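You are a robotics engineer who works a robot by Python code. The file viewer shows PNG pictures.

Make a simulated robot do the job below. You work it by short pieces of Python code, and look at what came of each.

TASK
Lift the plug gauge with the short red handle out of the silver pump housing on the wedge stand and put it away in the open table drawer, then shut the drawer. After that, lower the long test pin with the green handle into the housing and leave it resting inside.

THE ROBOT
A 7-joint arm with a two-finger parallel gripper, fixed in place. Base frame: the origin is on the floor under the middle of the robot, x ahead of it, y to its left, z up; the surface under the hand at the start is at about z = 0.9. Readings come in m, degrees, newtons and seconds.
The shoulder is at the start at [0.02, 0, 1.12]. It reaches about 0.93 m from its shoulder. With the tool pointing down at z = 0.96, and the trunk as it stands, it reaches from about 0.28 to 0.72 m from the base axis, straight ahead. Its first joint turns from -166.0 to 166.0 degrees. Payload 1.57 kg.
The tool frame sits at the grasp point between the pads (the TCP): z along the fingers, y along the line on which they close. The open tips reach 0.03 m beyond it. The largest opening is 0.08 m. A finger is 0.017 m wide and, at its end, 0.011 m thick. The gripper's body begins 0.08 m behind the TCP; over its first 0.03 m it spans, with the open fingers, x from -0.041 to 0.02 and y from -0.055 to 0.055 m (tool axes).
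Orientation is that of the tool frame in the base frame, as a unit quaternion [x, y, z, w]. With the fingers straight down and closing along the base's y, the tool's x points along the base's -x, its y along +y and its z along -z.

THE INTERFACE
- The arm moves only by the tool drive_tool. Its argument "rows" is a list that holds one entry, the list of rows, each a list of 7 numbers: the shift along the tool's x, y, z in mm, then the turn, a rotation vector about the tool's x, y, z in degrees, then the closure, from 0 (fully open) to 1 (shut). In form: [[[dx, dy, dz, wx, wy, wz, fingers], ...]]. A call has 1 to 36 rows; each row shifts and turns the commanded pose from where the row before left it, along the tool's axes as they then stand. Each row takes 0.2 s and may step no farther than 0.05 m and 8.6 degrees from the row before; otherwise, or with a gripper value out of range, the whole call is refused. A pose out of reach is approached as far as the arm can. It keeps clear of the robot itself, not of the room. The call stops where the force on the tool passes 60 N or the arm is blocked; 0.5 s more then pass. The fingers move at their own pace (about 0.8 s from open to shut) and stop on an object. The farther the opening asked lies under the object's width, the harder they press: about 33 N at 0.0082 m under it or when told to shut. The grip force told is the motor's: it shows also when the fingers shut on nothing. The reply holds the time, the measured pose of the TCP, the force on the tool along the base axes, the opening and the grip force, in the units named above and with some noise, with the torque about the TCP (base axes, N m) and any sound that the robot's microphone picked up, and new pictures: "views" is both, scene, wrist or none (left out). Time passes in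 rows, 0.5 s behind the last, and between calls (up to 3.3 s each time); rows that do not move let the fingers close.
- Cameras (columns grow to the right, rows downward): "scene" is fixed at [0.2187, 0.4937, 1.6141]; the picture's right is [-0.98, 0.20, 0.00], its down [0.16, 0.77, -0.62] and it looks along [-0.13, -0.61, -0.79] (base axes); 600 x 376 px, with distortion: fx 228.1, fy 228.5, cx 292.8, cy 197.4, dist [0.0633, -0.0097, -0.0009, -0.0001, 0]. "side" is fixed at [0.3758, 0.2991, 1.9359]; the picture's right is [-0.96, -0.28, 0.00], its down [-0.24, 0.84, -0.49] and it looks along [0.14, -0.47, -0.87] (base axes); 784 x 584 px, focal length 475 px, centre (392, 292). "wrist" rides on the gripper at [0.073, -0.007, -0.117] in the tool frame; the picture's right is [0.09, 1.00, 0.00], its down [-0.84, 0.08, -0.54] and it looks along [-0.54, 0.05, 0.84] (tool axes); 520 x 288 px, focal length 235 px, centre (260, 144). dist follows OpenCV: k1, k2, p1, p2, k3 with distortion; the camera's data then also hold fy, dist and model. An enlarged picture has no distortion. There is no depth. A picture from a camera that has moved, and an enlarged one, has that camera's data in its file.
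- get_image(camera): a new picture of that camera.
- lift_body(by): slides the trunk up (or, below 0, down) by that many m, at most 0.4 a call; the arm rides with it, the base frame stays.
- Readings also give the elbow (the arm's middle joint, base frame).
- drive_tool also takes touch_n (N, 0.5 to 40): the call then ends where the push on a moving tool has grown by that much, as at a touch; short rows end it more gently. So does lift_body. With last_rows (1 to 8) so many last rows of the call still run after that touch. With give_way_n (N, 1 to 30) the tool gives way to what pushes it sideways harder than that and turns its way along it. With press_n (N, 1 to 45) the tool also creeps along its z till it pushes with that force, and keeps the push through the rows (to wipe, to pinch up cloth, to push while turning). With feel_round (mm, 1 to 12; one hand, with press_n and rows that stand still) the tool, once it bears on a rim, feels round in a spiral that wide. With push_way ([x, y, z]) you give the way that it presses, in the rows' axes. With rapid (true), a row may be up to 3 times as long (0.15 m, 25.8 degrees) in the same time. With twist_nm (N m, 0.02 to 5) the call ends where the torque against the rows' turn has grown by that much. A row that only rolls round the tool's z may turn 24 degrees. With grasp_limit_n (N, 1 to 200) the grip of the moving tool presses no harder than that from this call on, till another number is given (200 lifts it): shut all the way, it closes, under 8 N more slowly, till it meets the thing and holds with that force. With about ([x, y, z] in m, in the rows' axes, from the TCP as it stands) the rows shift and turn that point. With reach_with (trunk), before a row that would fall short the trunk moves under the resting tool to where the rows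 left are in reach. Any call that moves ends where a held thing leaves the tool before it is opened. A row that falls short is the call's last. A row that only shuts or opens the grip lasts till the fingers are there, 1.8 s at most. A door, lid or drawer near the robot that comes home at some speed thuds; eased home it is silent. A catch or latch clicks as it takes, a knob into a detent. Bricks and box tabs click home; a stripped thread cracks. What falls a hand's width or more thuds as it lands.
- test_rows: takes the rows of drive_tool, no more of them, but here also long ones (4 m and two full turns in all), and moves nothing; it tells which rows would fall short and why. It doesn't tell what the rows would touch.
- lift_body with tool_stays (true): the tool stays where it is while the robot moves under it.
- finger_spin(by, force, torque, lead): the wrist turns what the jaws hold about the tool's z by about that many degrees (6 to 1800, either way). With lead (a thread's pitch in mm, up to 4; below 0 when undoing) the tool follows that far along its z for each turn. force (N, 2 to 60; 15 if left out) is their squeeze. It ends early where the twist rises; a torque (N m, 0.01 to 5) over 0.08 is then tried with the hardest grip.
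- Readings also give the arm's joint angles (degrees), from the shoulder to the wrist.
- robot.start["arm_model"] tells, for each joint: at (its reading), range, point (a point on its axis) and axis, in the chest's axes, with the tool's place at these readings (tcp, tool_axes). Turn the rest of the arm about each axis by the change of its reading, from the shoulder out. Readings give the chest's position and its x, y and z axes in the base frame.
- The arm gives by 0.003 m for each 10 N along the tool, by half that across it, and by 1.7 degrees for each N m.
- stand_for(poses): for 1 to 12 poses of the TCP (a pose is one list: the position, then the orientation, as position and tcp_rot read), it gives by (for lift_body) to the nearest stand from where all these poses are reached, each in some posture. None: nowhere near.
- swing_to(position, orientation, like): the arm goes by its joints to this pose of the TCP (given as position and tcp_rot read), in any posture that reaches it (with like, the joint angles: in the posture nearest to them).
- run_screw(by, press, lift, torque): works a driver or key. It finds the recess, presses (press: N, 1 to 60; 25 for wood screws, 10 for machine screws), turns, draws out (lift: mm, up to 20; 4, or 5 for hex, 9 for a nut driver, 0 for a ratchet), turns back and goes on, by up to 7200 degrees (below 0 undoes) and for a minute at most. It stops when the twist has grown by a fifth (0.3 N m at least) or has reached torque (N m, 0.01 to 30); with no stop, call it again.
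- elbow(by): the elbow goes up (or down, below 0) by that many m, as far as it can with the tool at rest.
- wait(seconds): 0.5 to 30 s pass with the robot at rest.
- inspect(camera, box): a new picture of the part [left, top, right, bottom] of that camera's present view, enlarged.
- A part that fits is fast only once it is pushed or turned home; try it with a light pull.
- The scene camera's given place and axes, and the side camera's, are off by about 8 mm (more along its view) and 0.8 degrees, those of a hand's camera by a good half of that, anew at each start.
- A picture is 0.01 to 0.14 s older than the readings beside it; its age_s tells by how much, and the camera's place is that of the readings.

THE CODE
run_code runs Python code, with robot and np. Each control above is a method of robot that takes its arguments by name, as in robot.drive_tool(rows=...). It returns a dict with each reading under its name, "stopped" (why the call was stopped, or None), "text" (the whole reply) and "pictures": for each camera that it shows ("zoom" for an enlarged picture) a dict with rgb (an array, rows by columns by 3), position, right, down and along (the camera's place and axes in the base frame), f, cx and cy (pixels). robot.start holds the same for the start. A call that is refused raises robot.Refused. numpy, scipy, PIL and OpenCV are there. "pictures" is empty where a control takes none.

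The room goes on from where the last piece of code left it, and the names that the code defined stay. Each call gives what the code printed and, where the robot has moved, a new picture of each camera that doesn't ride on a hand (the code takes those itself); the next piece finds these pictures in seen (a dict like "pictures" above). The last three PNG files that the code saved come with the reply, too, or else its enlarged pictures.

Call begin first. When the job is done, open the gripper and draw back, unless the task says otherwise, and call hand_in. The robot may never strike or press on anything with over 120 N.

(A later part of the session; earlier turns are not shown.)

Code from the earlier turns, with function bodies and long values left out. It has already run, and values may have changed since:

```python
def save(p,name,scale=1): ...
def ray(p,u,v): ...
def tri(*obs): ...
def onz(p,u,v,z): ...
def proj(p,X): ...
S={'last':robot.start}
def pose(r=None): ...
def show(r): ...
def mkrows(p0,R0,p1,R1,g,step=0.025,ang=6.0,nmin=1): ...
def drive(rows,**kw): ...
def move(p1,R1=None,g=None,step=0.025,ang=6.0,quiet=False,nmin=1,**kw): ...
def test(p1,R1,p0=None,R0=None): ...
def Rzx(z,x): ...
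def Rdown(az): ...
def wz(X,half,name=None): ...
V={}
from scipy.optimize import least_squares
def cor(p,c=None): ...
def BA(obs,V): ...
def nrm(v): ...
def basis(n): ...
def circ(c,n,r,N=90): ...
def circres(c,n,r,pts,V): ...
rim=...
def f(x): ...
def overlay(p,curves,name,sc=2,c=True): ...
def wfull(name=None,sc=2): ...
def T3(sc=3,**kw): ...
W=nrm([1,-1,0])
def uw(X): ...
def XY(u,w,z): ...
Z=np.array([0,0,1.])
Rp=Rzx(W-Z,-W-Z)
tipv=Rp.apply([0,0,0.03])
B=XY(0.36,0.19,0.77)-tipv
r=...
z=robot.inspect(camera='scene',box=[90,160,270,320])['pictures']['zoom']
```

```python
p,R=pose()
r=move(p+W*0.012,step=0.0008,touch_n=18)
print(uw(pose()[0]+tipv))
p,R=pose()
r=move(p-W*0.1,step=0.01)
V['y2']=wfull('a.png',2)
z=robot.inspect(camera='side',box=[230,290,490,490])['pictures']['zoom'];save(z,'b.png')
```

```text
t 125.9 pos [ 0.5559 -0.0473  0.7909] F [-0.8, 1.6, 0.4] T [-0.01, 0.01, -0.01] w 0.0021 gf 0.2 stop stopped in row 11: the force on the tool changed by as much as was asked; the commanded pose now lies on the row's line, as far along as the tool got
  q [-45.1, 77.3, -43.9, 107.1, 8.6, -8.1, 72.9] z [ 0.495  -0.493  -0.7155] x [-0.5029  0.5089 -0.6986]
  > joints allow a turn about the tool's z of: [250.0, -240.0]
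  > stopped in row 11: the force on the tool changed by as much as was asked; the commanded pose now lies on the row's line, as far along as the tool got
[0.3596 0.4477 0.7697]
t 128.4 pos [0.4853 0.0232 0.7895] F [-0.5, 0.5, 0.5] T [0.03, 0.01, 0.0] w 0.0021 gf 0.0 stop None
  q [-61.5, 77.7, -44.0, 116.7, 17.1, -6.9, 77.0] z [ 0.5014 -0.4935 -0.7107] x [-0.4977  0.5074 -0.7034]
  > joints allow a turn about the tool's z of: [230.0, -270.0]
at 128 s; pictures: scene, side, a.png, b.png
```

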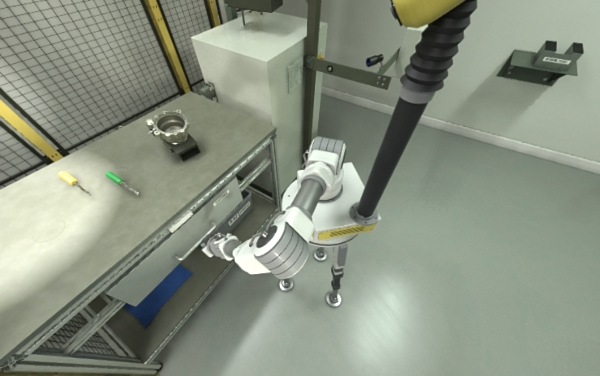

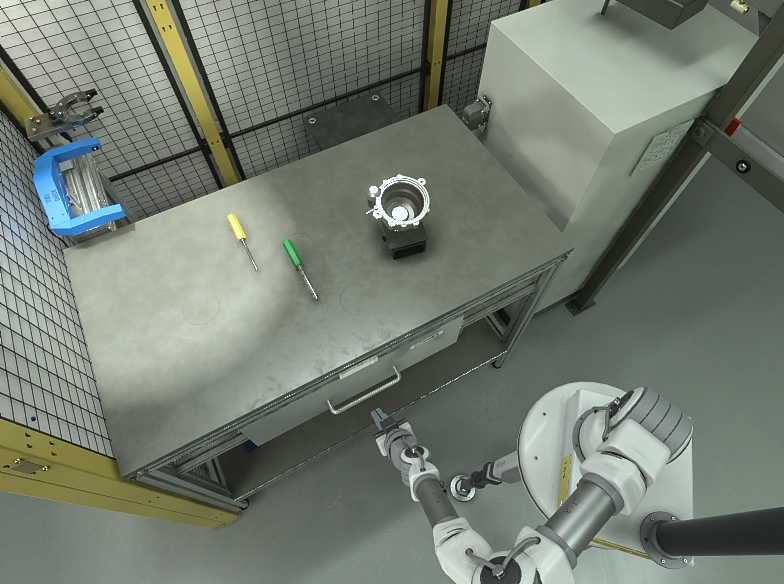

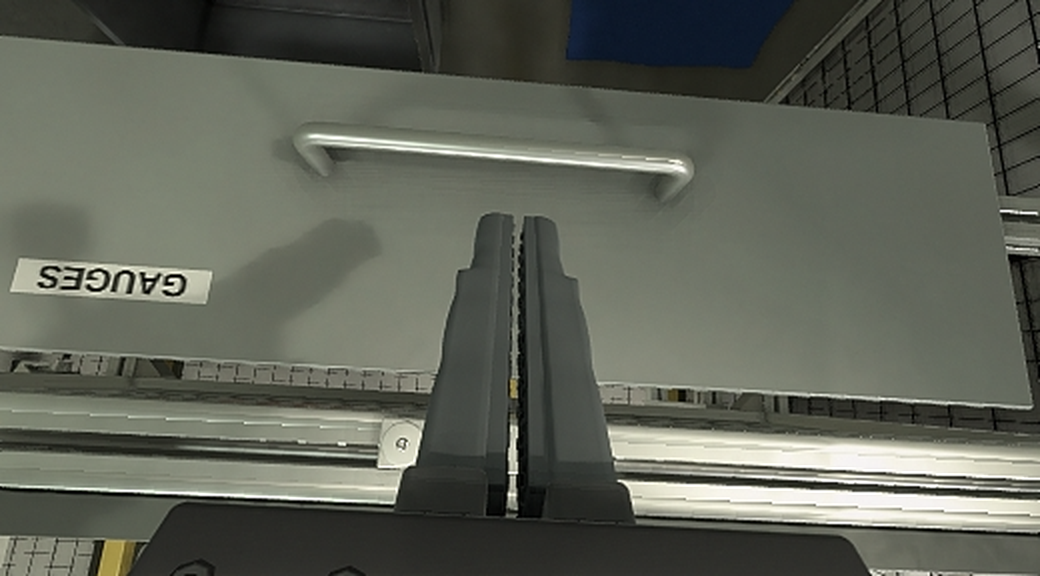

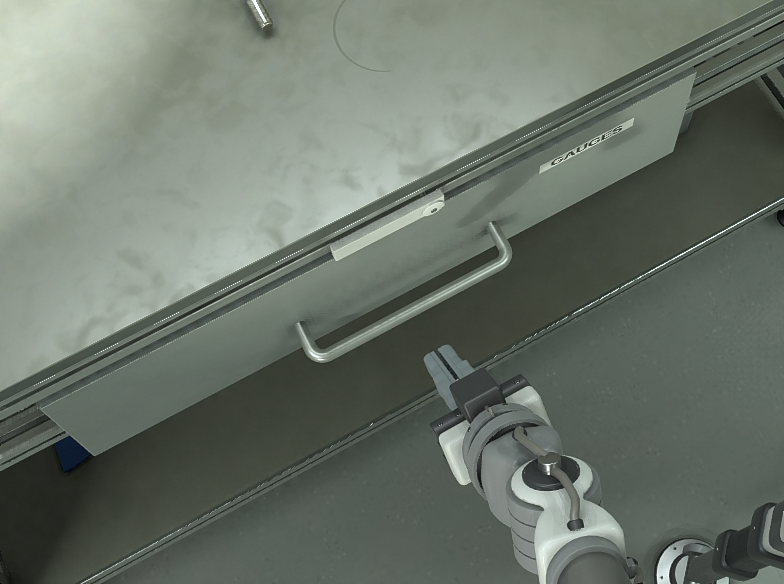

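```python
p,R=pose()
r=move(p+[0,0,0.25],step=0.02,quiet=True)
r=move([0.50,-0.15,1.18],Rdown(140),g=0,step=0.02,ang=4)
r=robot.lift_body(by=0.12,tool_stays=True);S['last']=r
r=move([0.545,-0.41,1.19],Rdown(125))
HC=np.array([0.567,-0.44,1.02])
V['ha']=wz(HC,58,'a.png')
r=move([0.55,-0.41,1.18],Rdown(50))
V['hb']=wz(HC,58,'b.png')
r=move([0.55,-0.42,1.18],Rdown(140),quiet=True)
r=move([0.55,-0.43,1.18],Rdown(210))
V['hc']=wz(HC,58,'c.png')
```

```text
t 134.2 pos [ 0.5002 -0.148   1.179 ] F [0.5, -0.2, -0.8] T [-0.01, 0.02, 0.05] w 0.0794 gf 0.0 stop None
  q [-13.5, 26.9, -43.7, 84.9, 18.7, 75.3, 8.4] z [ 0.005  -0.0039 -1.    ] x [-0.7662  0.6426 -0.0063]
  > joints allow a turn about the tool's z of: [190.0, -190.0]
t 139.2 pos [ 0.5455 -0.4108  1.1897] F [-0.4, -0.7, -0.3] T [-0.01, 0.01, -0.01] w 0.0794 gf 0.1 stop None
  q [27.0, 62.4, -36.8, 37.6, 32.2, 86.6, 6.4] z [-0.0044  0.0045 -1.    ] x [-0.5754  0.8179  0.0062]
  > joints allow a turn about the tool's z of: [170.0, -190.0]
t 142.3 pos [ 0.5484 -0.409   1.182 ] F [0.3, 0.4, -1.0] T [0.01, -0.01, 0.01] w 0.0794 gf 0.0 stop None
  q [23.6, 64.5, -47.1, 39.3, 41.7, 86.4, 79.0] z [ 0.0061 -0.0038 -1.    ] x [0.6475 0.7621 0.0011]
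  > joints allow a turn about the tool's z of: [90.0, -260.0]
t 148.7 pos [ 0.5496 -0.4293  1.1797] F [-0.4, -0.2, 0.5] T [-0.03, -0.04, -0.01] w 0.0794 gf 0.1 stop None
  q [33.2, 66.8, -26.5, 27.0, 24.4, 88.9, -74.8] z [ 0.0028  0.0049 -1.    ] x [-0.8668 -0.4986 -0.0049]
  > joints allow a turn about the tool's z of: [250.0, -100.0]
at 149 s; pictures: scene, side, a.png, b.png, c.png
```

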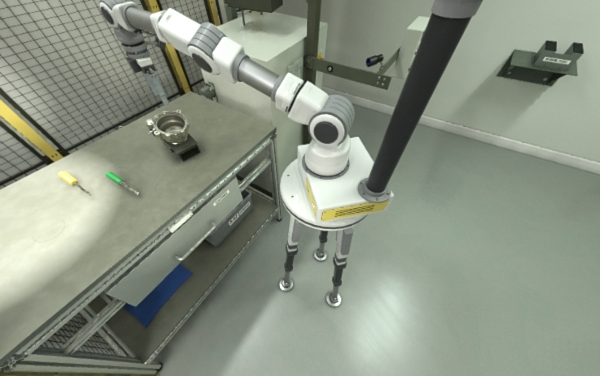

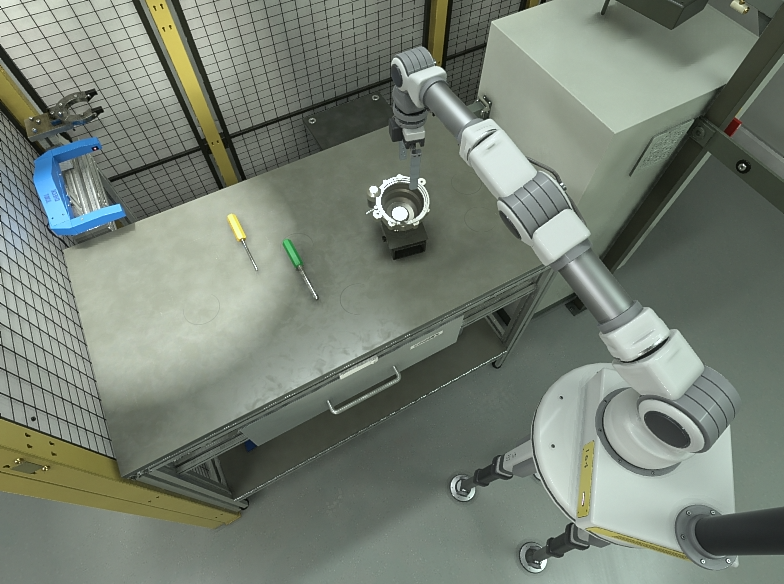

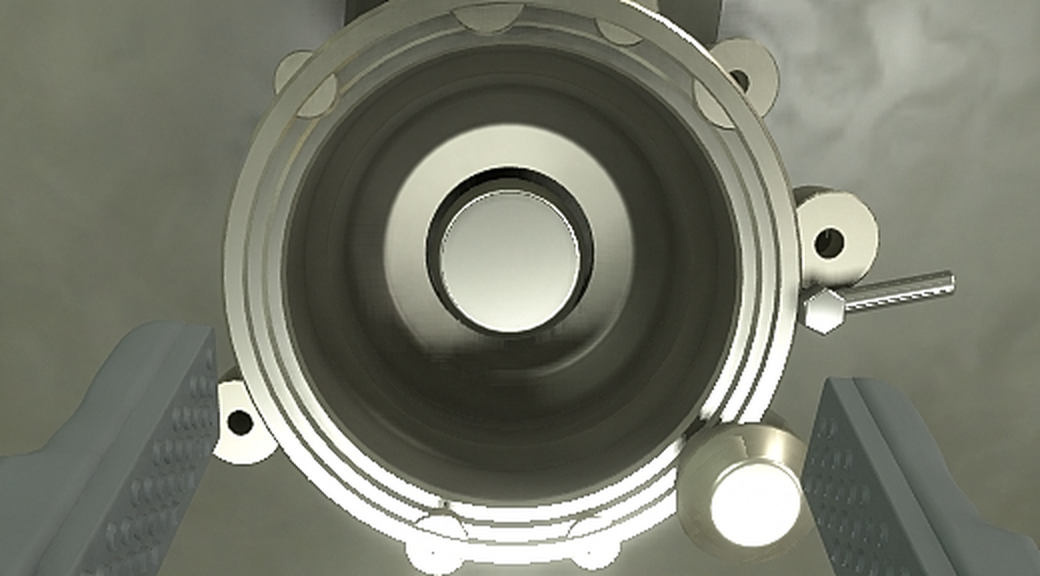

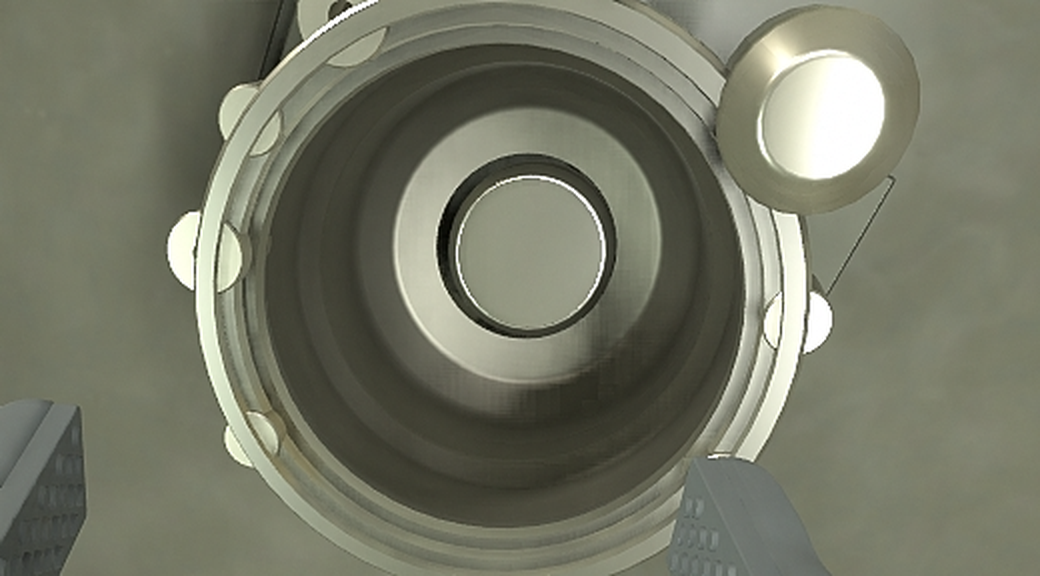

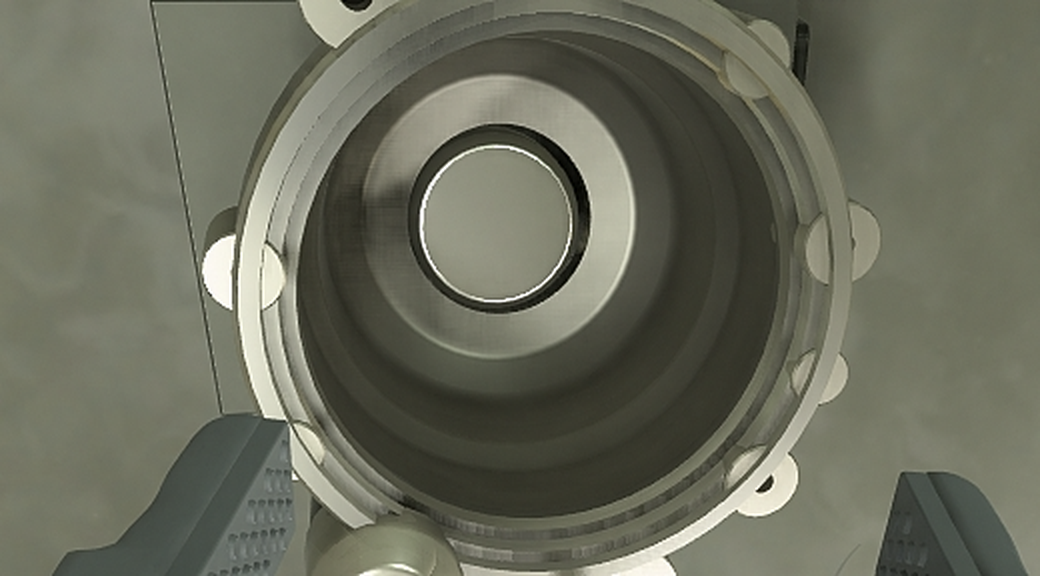

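```python
rim2=dict(rim);rim2.update({'ha':[(513,44),(286,273),(513,502),(741,273)],'hb':[(506,44),(264,285),(506,526),(745,285)],'hc':[(540,31),(297,275),(540,517),(781,275)]})
outer={'ha':[(222,273),(513,562),(802,273)],'hb':[(195,285),(808,270)],'hc':[(237,285),(851,280),(545,573)],'c':[(490,145),(699,360),(490,565)],'d':[(383,310),(615,548),(612,84)],'e':[(192,255),(650,235),(420,472)],'b':[(275,355),(694,355),(484,550)]}
floor={'ha':[(510,124),(384,250),(635,250)],'hb':[(528,107),(394,245),(528,384),(662,245)],'hc':[(500,74),(362,215),(500,359),(637,215)]}
hole={'ha':[(510,166),(426,251),(510,335),(594,251)],'hb':[(527,153),(436,245),(527,338),(617,245)],'hc':[(500,123),(408,218),(500,314),(591,218)],'d':[(706,285),(640,352)],'e':[(322,185),(395,116)],'f':[(384,95),(455,26)]}
boss={'ha':[(510,191),(440,262),(510,332),(580,262)],'hb':[(531,176),(455,253),(531,330),(606,253)],'hc':[(497,145),(420,223),(497,302),(573,223)],'e':[(333,190),(395,131)],'f':[(394,97),(455,40)],'d':[(695,290)]}
def f(x):
    c=x[:3];n=nrm([x[3],x[4],1])
    return circres(c,n,x[5],rim2,V)+circres(c+n*x[6],n,x[7],outer,V)+circres(c+n*x[8],n,x[9],floor,V)+circres(c+n*x[10],n,x[11],hole,V)+circres(c+n*x[12],n,x[13],boss,V)
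s=least_squares(f,[0.562,-0.433,1.045,-0.12,0.18,0.054,0.01,0.065,-0.08,0.035,-0.08,0.024,-0.085,0.02]);print(s.x,np.round(s.fun,1))
RC=s.x[:3];RN=nrm([s.x[3],s.x[4],1]);print(RN,np.degrees(np.arccos(RN[2])),np.degrees(np.arctan2(RN[1],RN[0])))
HX=s.x.copy()
hcur=[circ(RC,RN,HX[5])]+[circ(RC+RN*HX[i],RN,HX[i+1]) for i in (6,8,10,12)]
overlay(V['hc'],hcur,'a.png');overlay(V['f'],hcur,'b.png');overlay(V['a'],hcur,'c.png')
```

```text
[ 0.5613 -0.4338  1.0454 -0.1239  0.1993  0.0537  0.0096  0.0661 -0.0706  0.0372 -0.0712  0.0246 -0.0681  0.0206] [-0.4  0.6  1.3  1.  -0.1 -0.5 -1.1  0.7 -0.7 -0.7 -0.1  0.8  0.4 -0.4  0.4  0.4 -0.3 -0.2  0.7 -3.  -0.7 -0.   1.3 -0.3  1.5  0.1 -0.8  0.6  0.2
 -1.9  0.4  2.2  1.4 -2.3 -0.2  2.   0.4 -1.   1.1 -0.1  0.6  0.4 -4.4 -0.1  0.1  0.5 -0.2 -0.1  0.2 -1.3  0.8  2.1 -0.7 -0.1 -0.1 -0.8  0.7 -1.1
  0.5  0.6 -0.6 -0.7  0.5 -0.   0.2  0.6  0.4  1.1 -0.8 -0.6  1.8  1.2 -1.3 -0.1  1.5  0.6 -0.3  0.3  0.6 -0.8 -0.8 -1.1  0.3 -1.9 -2.3  1.   1.8
 -0.9  0.4 -0.7 -0.2  1.1  0.8  1.7 -0.6 -1.4 -0.3 -1.2  1.  -1.1  1. ]
[-0.1207  0.194   0.9735] 13.20733222156592 121.87812129145019
at 149 s; pictures: a.png, b.png, c.png
```

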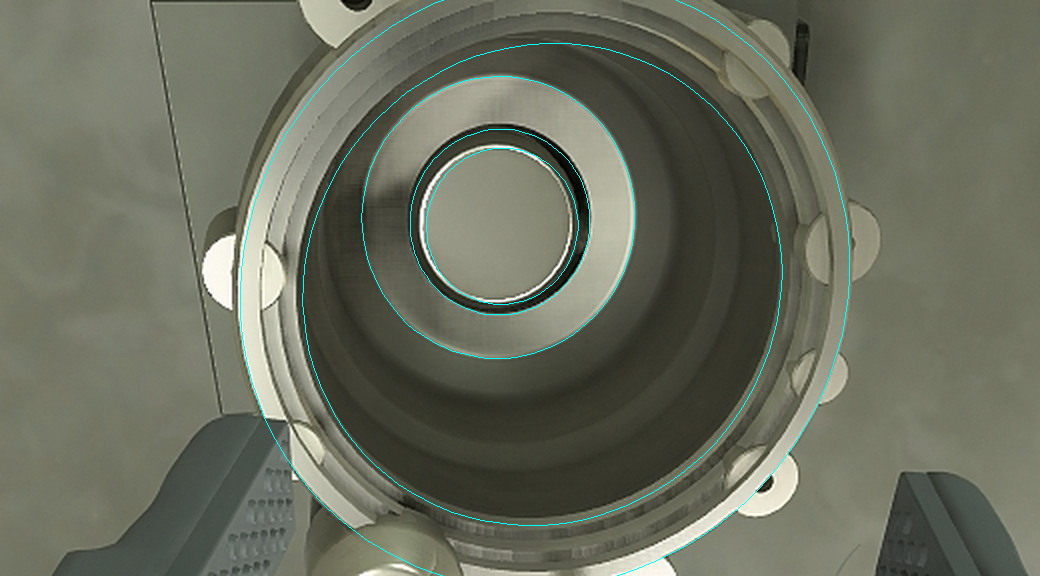

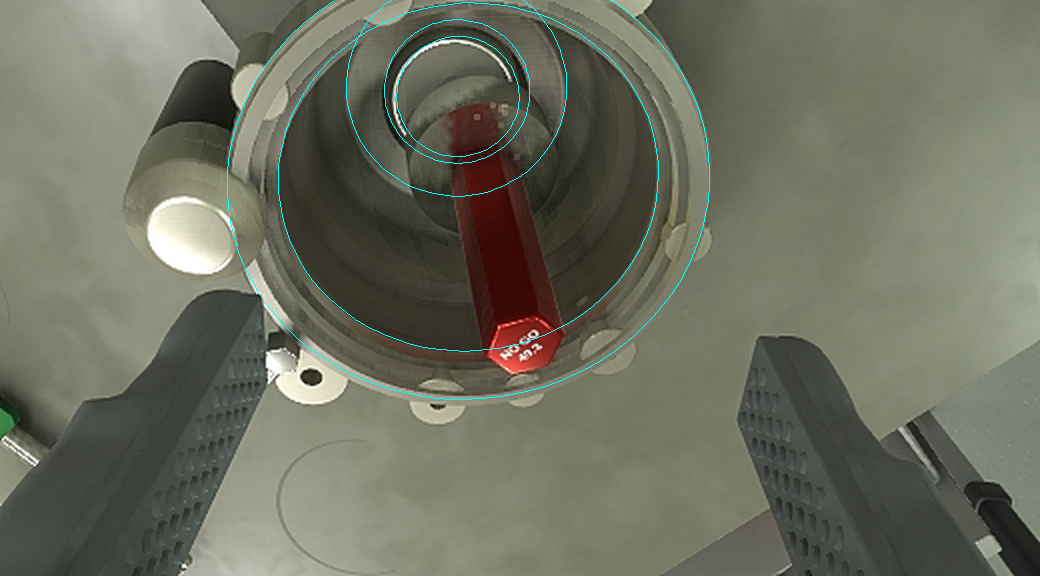

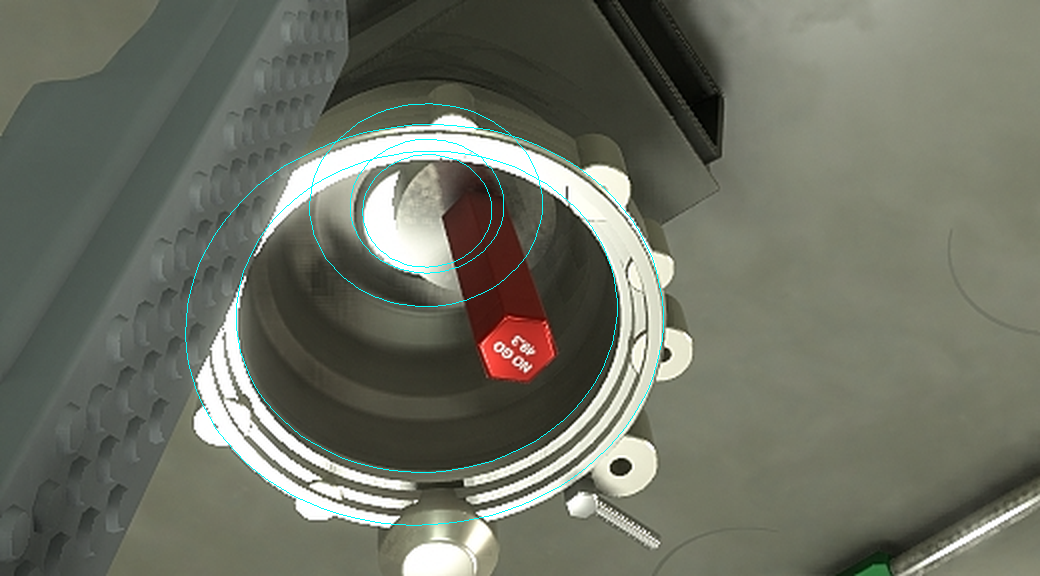

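```python
def Rtilt(az_out,alpha,cam_out=False):
    o=np.array([np.cos(np.radians(az_out)),np.sin(np.radians(az_out)),0]);a=np.radians(alpha)
    z=o*np.sin(a)-Z*np.cos(a); x=o*np.cos(a)+Z*np.sin(a)
    return Rzx(z,x if cam_out else -x)
r=move([0.56,-0.30,1.19],Rdown(150),quiet=True)
r=move([0.64,-0.16,1.06],Rdown(135))
r=robot.lift_body(by=-0.08,tool_stays=True);S['last']=r
PC=np.array([0.775,-0.25,0.91])
r=move([0.70,-0.20,1.0],Rtilt(-45,15))
V['pa']=wz(PC,90,'a.png')
r=move([0.70,-0.24,1.0],Rzx([0.3,-0.1,-1],[-1,-0.3,0]))
V['pb']=wz(PC,80,'b.png')
r=move([0.745,-0.19,1.0],Rzx([0.35,-0.15,-1],[0.5,1,0]))
V['pc']=wz(PC,80,'c.png')
```

```text
t 153.4 pos [ 0.6423 -0.1613  1.0597] F [-0.2, -1.3, 0.0] T [0.03, 0.0, -0.01] w 0.0794 gf 0.1 stop None
  q [-2.9, 65.4, -38.6, 59.0, 38.1, 66.9, 11.9] z [-0.0011  0.0026 -1.    ] x [-0.7112  0.703   0.0026]
  > joints allow a turn about the tool's z of: [170.0, -220.0]
t 156.4 pos [ 0.6995 -0.1998  1.0005] F [0.3, -0.1, -0.1] T [0.0, 0.01, 0.0] w 0.0794 gf 0.0 stop None
  q [-2.9, 68.2, -42.7, 52.3, 37.4, 57.1, 15.4] z [ 0.1846 -0.1815 -0.9659] x [-0.6834  0.6826 -0.2589]
  > joints allow a turn about the tool's z of: [160.0, -210.0]
t 158.9 pos [ 0.7001 -0.239   1.0001] F [0.0, 0.0, 0.3] T [-0.01, 0.02, 0.01] w 0.0794 gf 0.1 stop None
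  q [8.4, 63.4, -25.6, 54.5, 29.8, 49.5, -51.7] z [ 0.2872 -0.0942 -0.9532] x [-0.9144 -0.3235 -0.2436]
  > joints allow a turn about the tool's z of: [230.0, -150.0]
t 164.0 pos [ 0.7444 -0.1933  0.9986] F [-0.3, -0.2, 0.5] T [0.01, 0.0, -0.03] w 0.0794 gf 0.0 stop None
  q [-2.5, 73.2, -49.1, 44.9, 51.0, 55.9, 84.4] z [ 0.3208 -0.1436 -0.9362] x [0.4414 0.8972 0.0136]
  > joints allow a turn about the tool's z of: [90.0, -280.0]
at 164 s; pictures: scene, side, a.png, b.png, c.png
```

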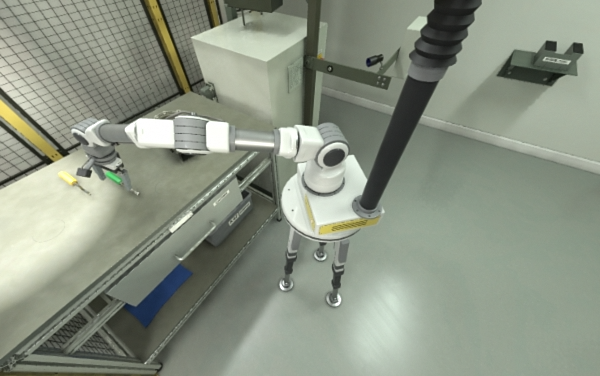

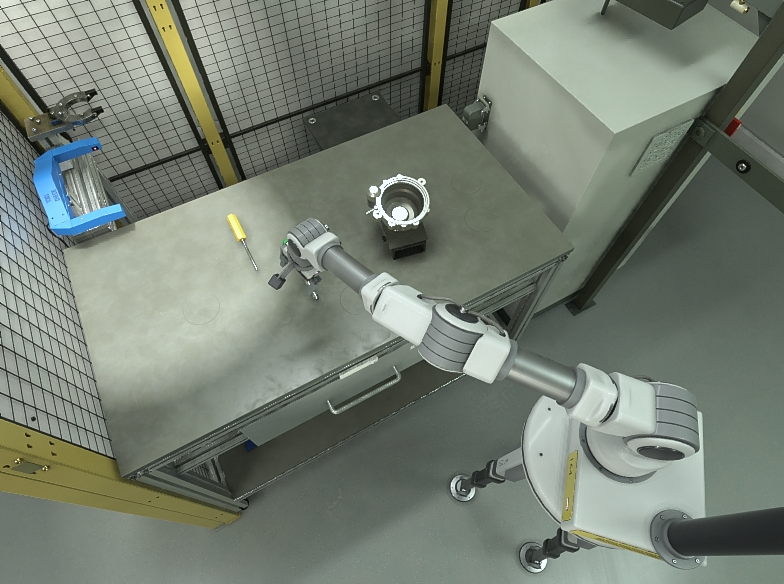

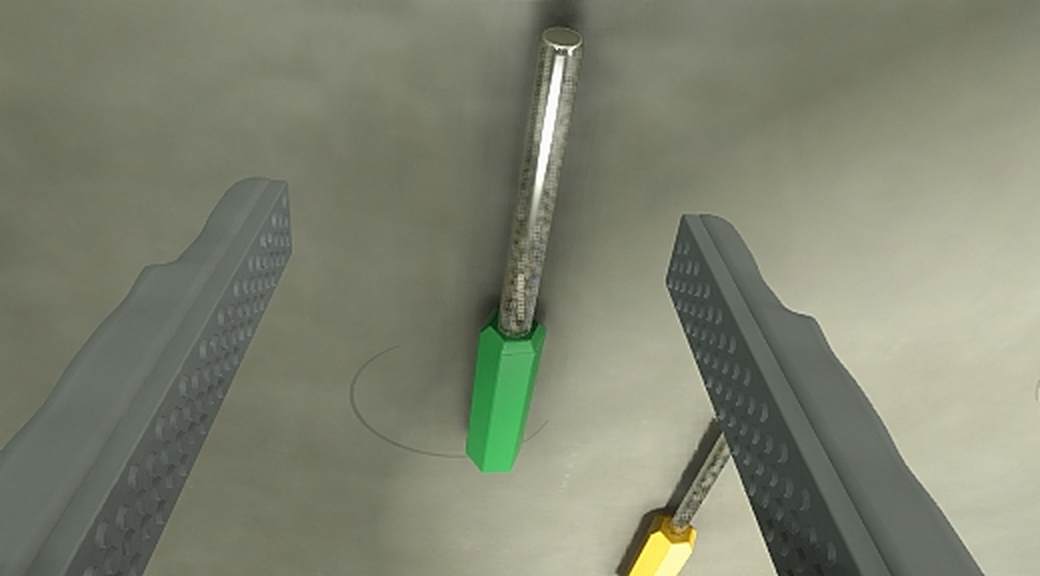

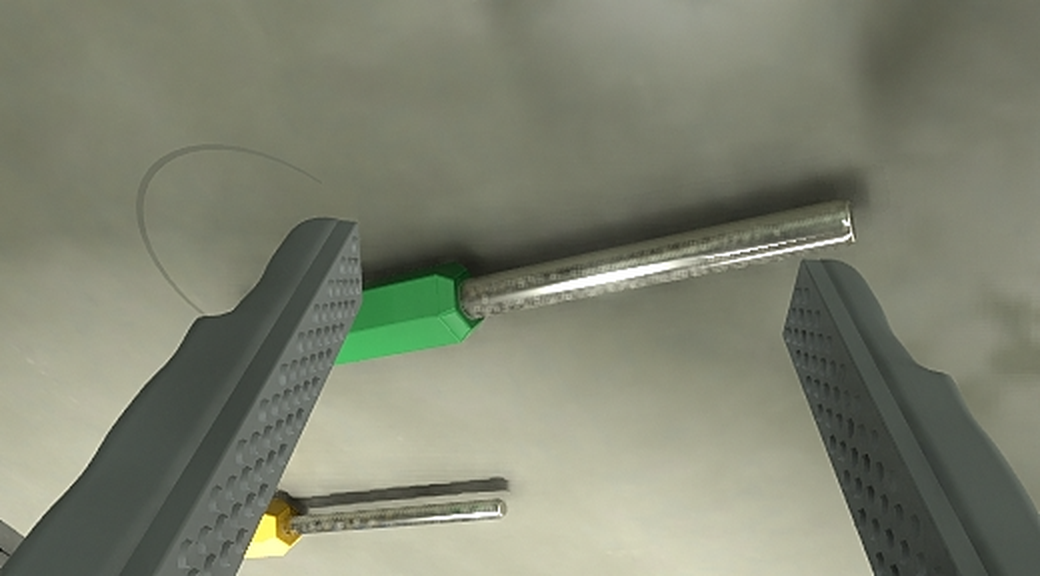

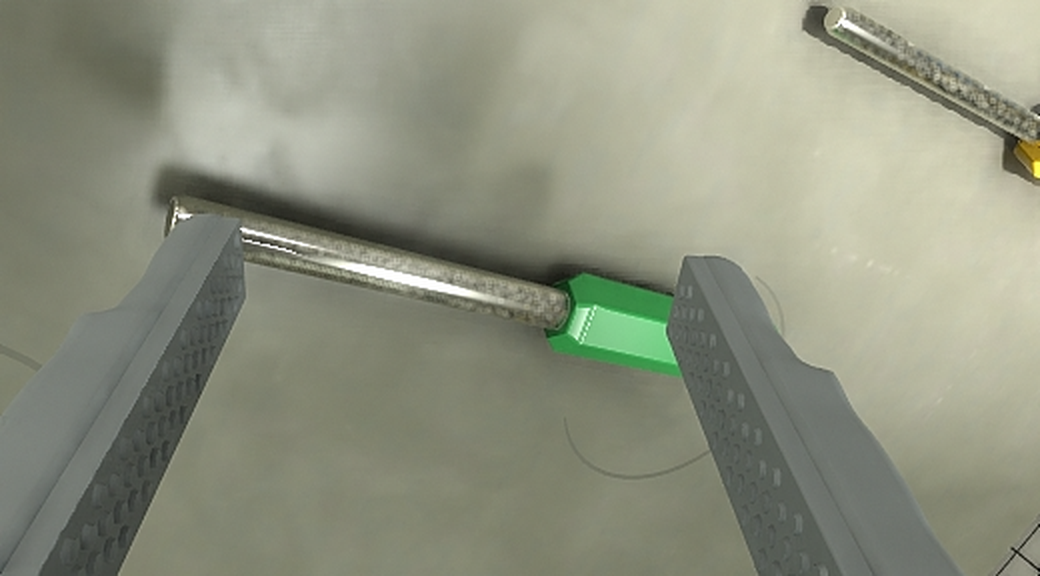

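```python
tip,e=T3(2,pa=(562,38),pb=(852,222),pc=(172,218));print(tip,e)
neck,e=T3(2,pa=(516,325),pb=(470,299),pc=(559,309));print(neck,e,np.linalg.norm(neck-tip))
c1,e=T3(2,pa=(503,356),pb=(439,314),pc=(584,344));print(c1,e)
c2,e=T3(2,pa=(531,353),pb=(461,342),pc=(597,307));print(c2,e,np.linalg.norm(c1-c2))
c3,e=T3(2,pa=(481,333),pb=(437,275),pc=(553,351));print(c3,e)
c4,e=T3(2,pa=(545,328),pc=(583,273));print(c4,e,np.linalg.norm(c3-c4))
e1=onz(cor(V['pa']),497/2,471/2,(c1[2]+c2[2])/2);print(e1,np.linalg.norm((e1-tip)[:2]))
print('shaft dia',np.linalg.norm(onz(cor(V['pa']),541/2,45/2,tip[2])-onz(cor(V['pa']),582/2,48/2,tip[2])))
print('az',np.degrees(np.arctan2(*(neck-tip)[[1,0]])),np.degrees(np.arctan2(*(e1-tip)[[1,0]])))
print('yellow',T3(2,pb=(503,508),pc=(836,21)))
```

```text
[ 0.7038 -0.1824  0.9177] [0.0013, 0.0011, 0.0013]
[ 0.784  -0.2602  0.9169] [0.0018, 0.0012, 0.0013] 0.11176303110811225
[ 0.7845 -0.2668  0.9279] [0.002, 0.0011, 0.0011]
[ 0.7915 -0.258   0.9271] [0.0008, 0.0007, 0.0007] 0.011230548101817738
[ 0.7775 -0.2715  0.9195] [0.0019, 0.0014, 0.0015]
[ 0.7926 -0.2515  0.9179] [0.0001, 0.0001] 0.025108329426062757
[ 0.8477 -0.3183  0.9275] 0.19794552812275384
shaft dia 0.010560470416321062
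az -44.16549649914068 -43.36329855963876
yellow (array([ 0.8831, -0.2173,  0.9166]), [0.0003, 0.0003])
at 164 s; pictures: none, as the robot has not moved
```

```python
azp=-43.8
pd=np.array([np.cos(np.radians(azp)),np.sin(np.radians(azp)),0])
g1=tip+pd*0.132; g1[2]=0.915
for al in (30,35,40):
    R1=Rtilt(azp,al);t1=g1-R1.apply([0,0,0.025])
    wr=t1-R1.apply([0,0,0.225]);print(al,t1,np.linalg.norm(wr-np.array([0.02,0,S['last']['chest position'][2]])))
    p,R=pose()
    rows=mkrows(p,R,t1+[0,0,0.06],R1,0.4,0.05,10)+mkrows(t1+[0,0,0.06],R1,t1,R1,0.4,0.05,10)
    print(robot.test_rows(rows=[rows])['text'])
print(S['last']['chest position'])
```

```text
30 [ 0.7901 -0.2651  0.9367] 0.7158836406147265
would fall short: row 6, 7, 8, 9, 10 (row 6: the arm is stretched; short by 0.007 m and 5.0 degrees; no clear posture reaches the last pose from here; it does with the tool turned by [-1.0, -28.0, 11.0] degrees about the base axes; with reach_with the robot looks for a place from which the rows are in reach)
35 [ 0.7887 -0.2638  0.9355] 0.7008335136021809
every row is in reach
40 [ 0.7875 -0.2626  0.9342] 0.6872621485079543
every row is in reach
[0.0004, -0.0008, 1.1853]
at 164 s; pictures: scene, side
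```

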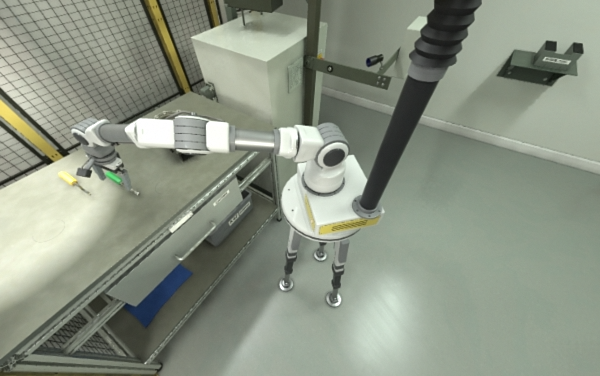

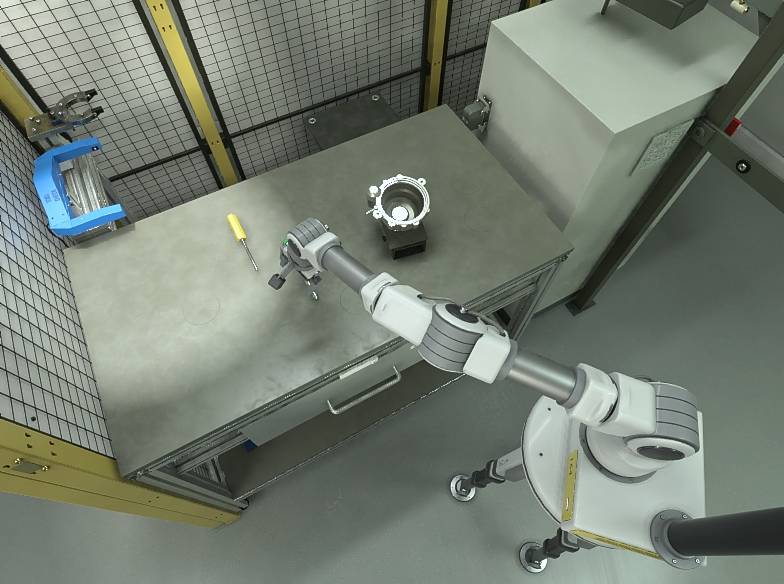

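```python
R1=Rtilt(azp,40);t1=g1-R1.apply([0,0,0.025])
r=move([0.73,-0.21,1.02],Rtilt(azp,25),g=0.4,quiet=True)
r=move(t1+[0,0,0.045],R1,step=0.012,ang=3,quiet=True)
r=move(t1+[0,0,0.04],R1,step=0.012,ang=3)
V['pd']=wz(g1,75)
p,R=pose()
overlay(V['pd'],[[tip,neck],[c1,c1+pd*0.08],[c2,c2+pd*0.08],[c3,c3+pd*0.08],[c4,c4+pd*0.08],[g1,p+R.apply([0,0,0.025])]],'a.png')
```

```text
t 169.5 pos [ 0.7891 -0.2642  0.9758] F [0.7, -0.7, 0.1] T [0.01, 0.0, 0.02] w 0.0475 gf 0.0 stop None
  q [0.4, 81.4, -49.3, 37.0, 34.7, 36.8, 25.1] z [ 0.4601 -0.4434 -0.7692] x [-0.5536  0.5341 -0.639 ]
  > joints allow a turn about the tool's z of: [150.0, -220.0]
at 169 s; pictures: scene, side, a.png
```

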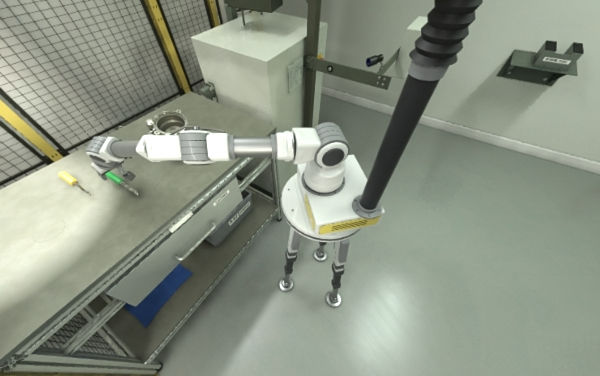

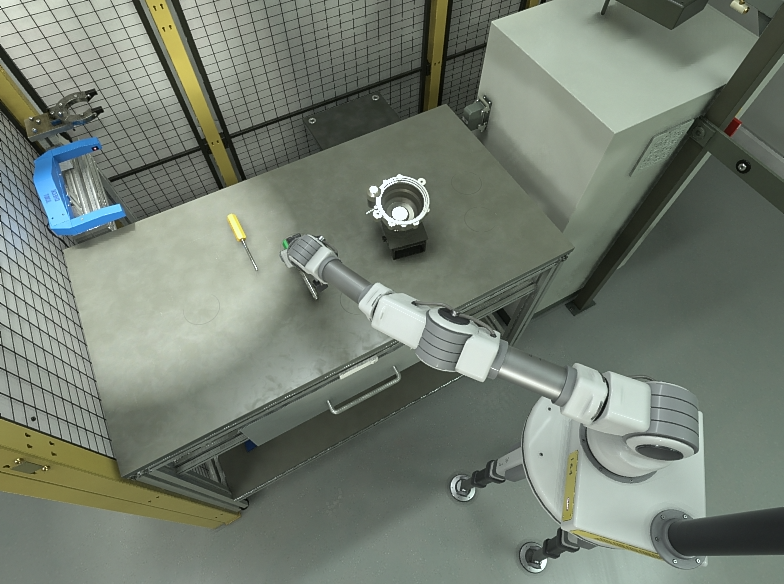

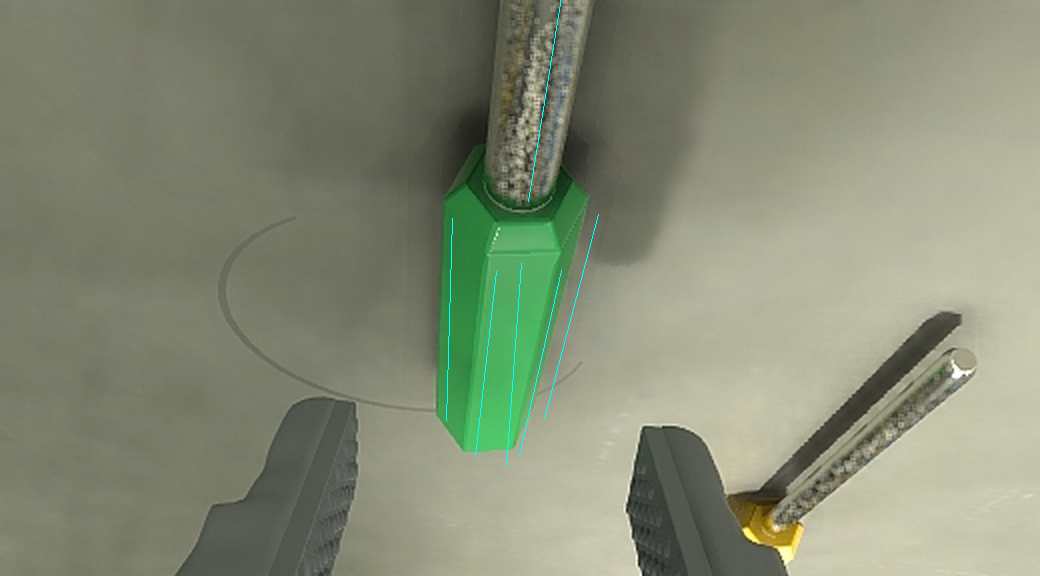

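```python
yv=R1.apply([0,1,0])
t1b=t1-yv*0.0007
r=move(t1b+[0,0,0.012],R1,step=0.005,touch_n=4)
if not r['stopped']:
    r=move(t1b+[0,0,-0.014],R1,step=0.0012,touch_n=3)
p,R=pose()
low=min((p+R.apply([sx*0.0085,0,0.03]))[2] for sx in (-1,1));print('lowest corner z',low)
V['pe']=wfull('a.png')
```

```text
t 171.1 pos [ 0.7871 -0.2623  0.9451] F [0.0, -0.4, -0.3] T [0.03, 0.0, -0.01] w 0.0475 gf 0.1 stop None
  q [0.2, 83.7, -48.7, 37.7, 34.8, 33.6, 25.9] z [ 0.4675 -0.446  -0.7632] x [-0.5479  0.5313 -0.6462]
  > joints allow a turn about the tool's z of: [150.0, -220.0]
t 175.1 pos [ 0.7878 -0.2627  0.9284] F [0.2, -0.9, 0.0] T [-0.02, -0.02, 0.03] w 0.0475 gf 0.1 stop stopped in row 17: the force on the tool changed by as much as was asked; the commanded pose now lies on the row's line, as far along as the tool got
  q [0.9, 85.7, -48.6, 35.7, 34.5, 33.4, 26.7] z [ 0.4646 -0.4428 -0.7669] x [-0.5557  0.5285 -0.6418]
  > joints allow a turn about the tool's z of: [150.0, -220.0]
  > stopped in row 17: the force on the tool changed by as much as was asked; the commanded pose now lies on the row's line, as far along as the tool got
lowest corner z 0.8999381490942964
at 175 s; pictures: scene, side, a.png
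```

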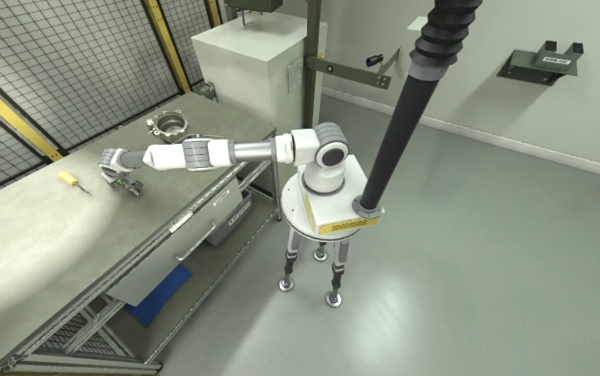

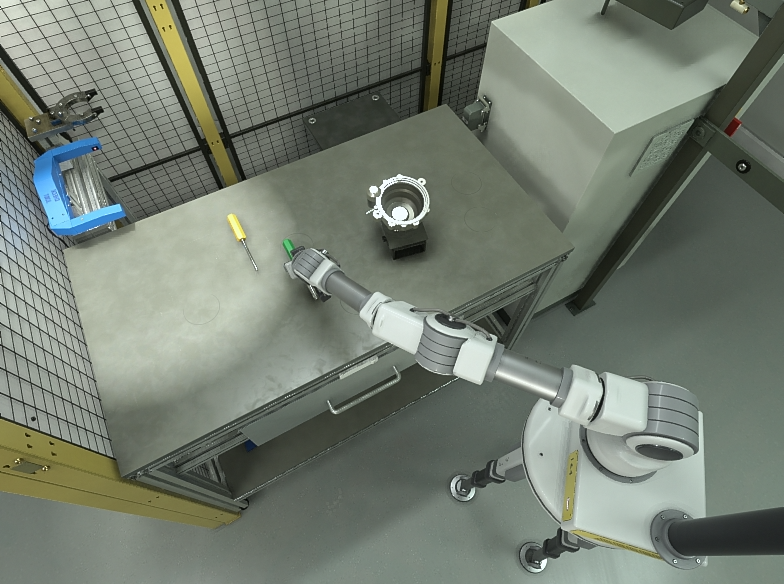

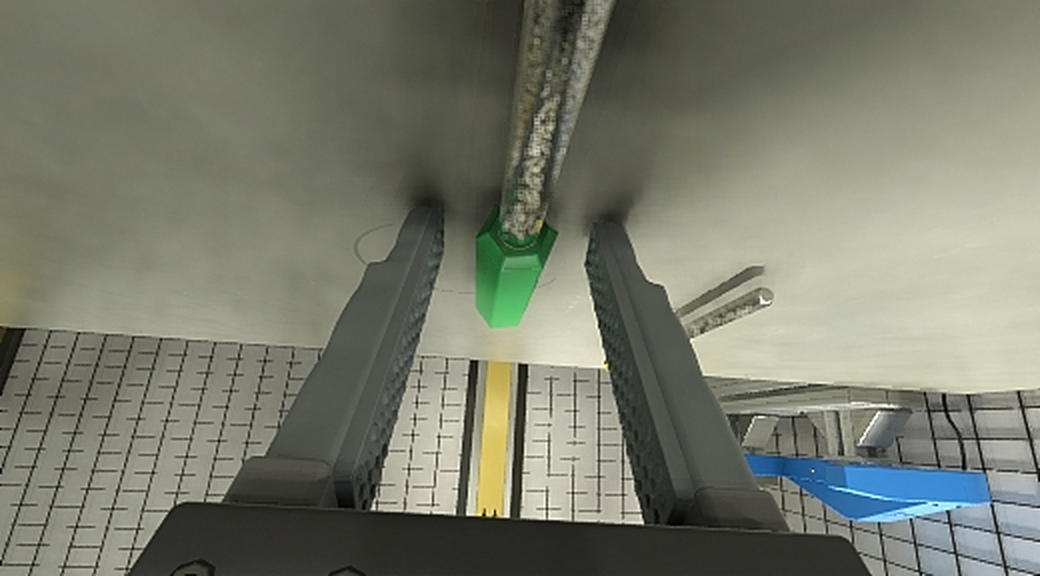

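```python
p,R=pose()
r=move(p+[0,0,0.004],R1,step=0.002,quiet=True)
r=move(p+pd*0.005+[0,0,0.002],R1,step=0.002)
r=drive([[0,0,0,0,0,0,g] for g in (0.5,0.58,0.64,0.68,0.72,0.78,0.85,1,1,1,1)]);show(r)
V['pf']=wfull('a.png')
pg,Rg1=pose()
r=move(pg+[0,0,0.02],step=0.004)
r=robot.wait(seconds=2);S['last']=r;show(r)
V['pg']=wfull('b.png')
z=robot.inspect(camera='scene',box=[70,130,170,210])['pictures']['zoom'];save(z,'c.png',2)
```

```text
t 177.2 pos [ 0.7927 -0.2676  0.929 ] F [-0.5, 0.0, 1.1] T [-0.03, -0.01, 0.0] w 0.0475 gf 0.1 stop None
  q [2.8, 87.6, -49.9, 30.1, 33.8, 36.3, 29.5] z [ 0.4598 -0.4466 -0.7676] x [-0.5497  0.5357 -0.641 ]
  > joints allow a turn about the tool's z of: [150.0, -220.0]
t 179.7 pos [ 0.7918 -0.2666  0.9306] F [-0.5, 0.7, 0.1] T [0.01, 0.01, -0.03] w 0.0241 gf 31.7 stop None
  q [2.8, 87.5, -49.9, 30.2, 33.7, 36.3, 29.4] z [ 0.4598 -0.4466 -0.7676] x [-0.5497  0.5357 -0.641 ]
  > mean force: [-0.02, -0.01, 0.08]
  > joints allow a turn about the tool's z of: [150.0, -220.0]
t 181.3 pos [ 0.7923 -0.2651  0.9503] F [0.2, 0.7, -1.9] T [0.01, 0.01, -0.03] w 0.0241 gf 32.7 stop None
  q [2.0, 85.0, -49.3, 32.4, 33.5, 36.8, 28.1] z [ 0.4598 -0.4466 -0.7676] x [-0.5497  0.5357 -0.641 ]
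  > joints allow a turn about the tool's z of: [150.0, -220.0]
t 183.3 pos [ 0.7924 -0.2654  0.9506] F [-0.6, -0.5, -2.1] T [0.03, 0.0, 0.01] w 0.0241 gf 31.8 stop None
  q [2.0, 85.0, -49.3, 32.3, 33.5, 36.9, 28.1] z [ 0.4598 -0.4466 -0.7676] x [-0.5497  0.5357 -0.641 ]
  > mean force: [0.0, -0.13, -1.32]
at 183 s; pictures: scene, side, a.png, b.png, c.png
```

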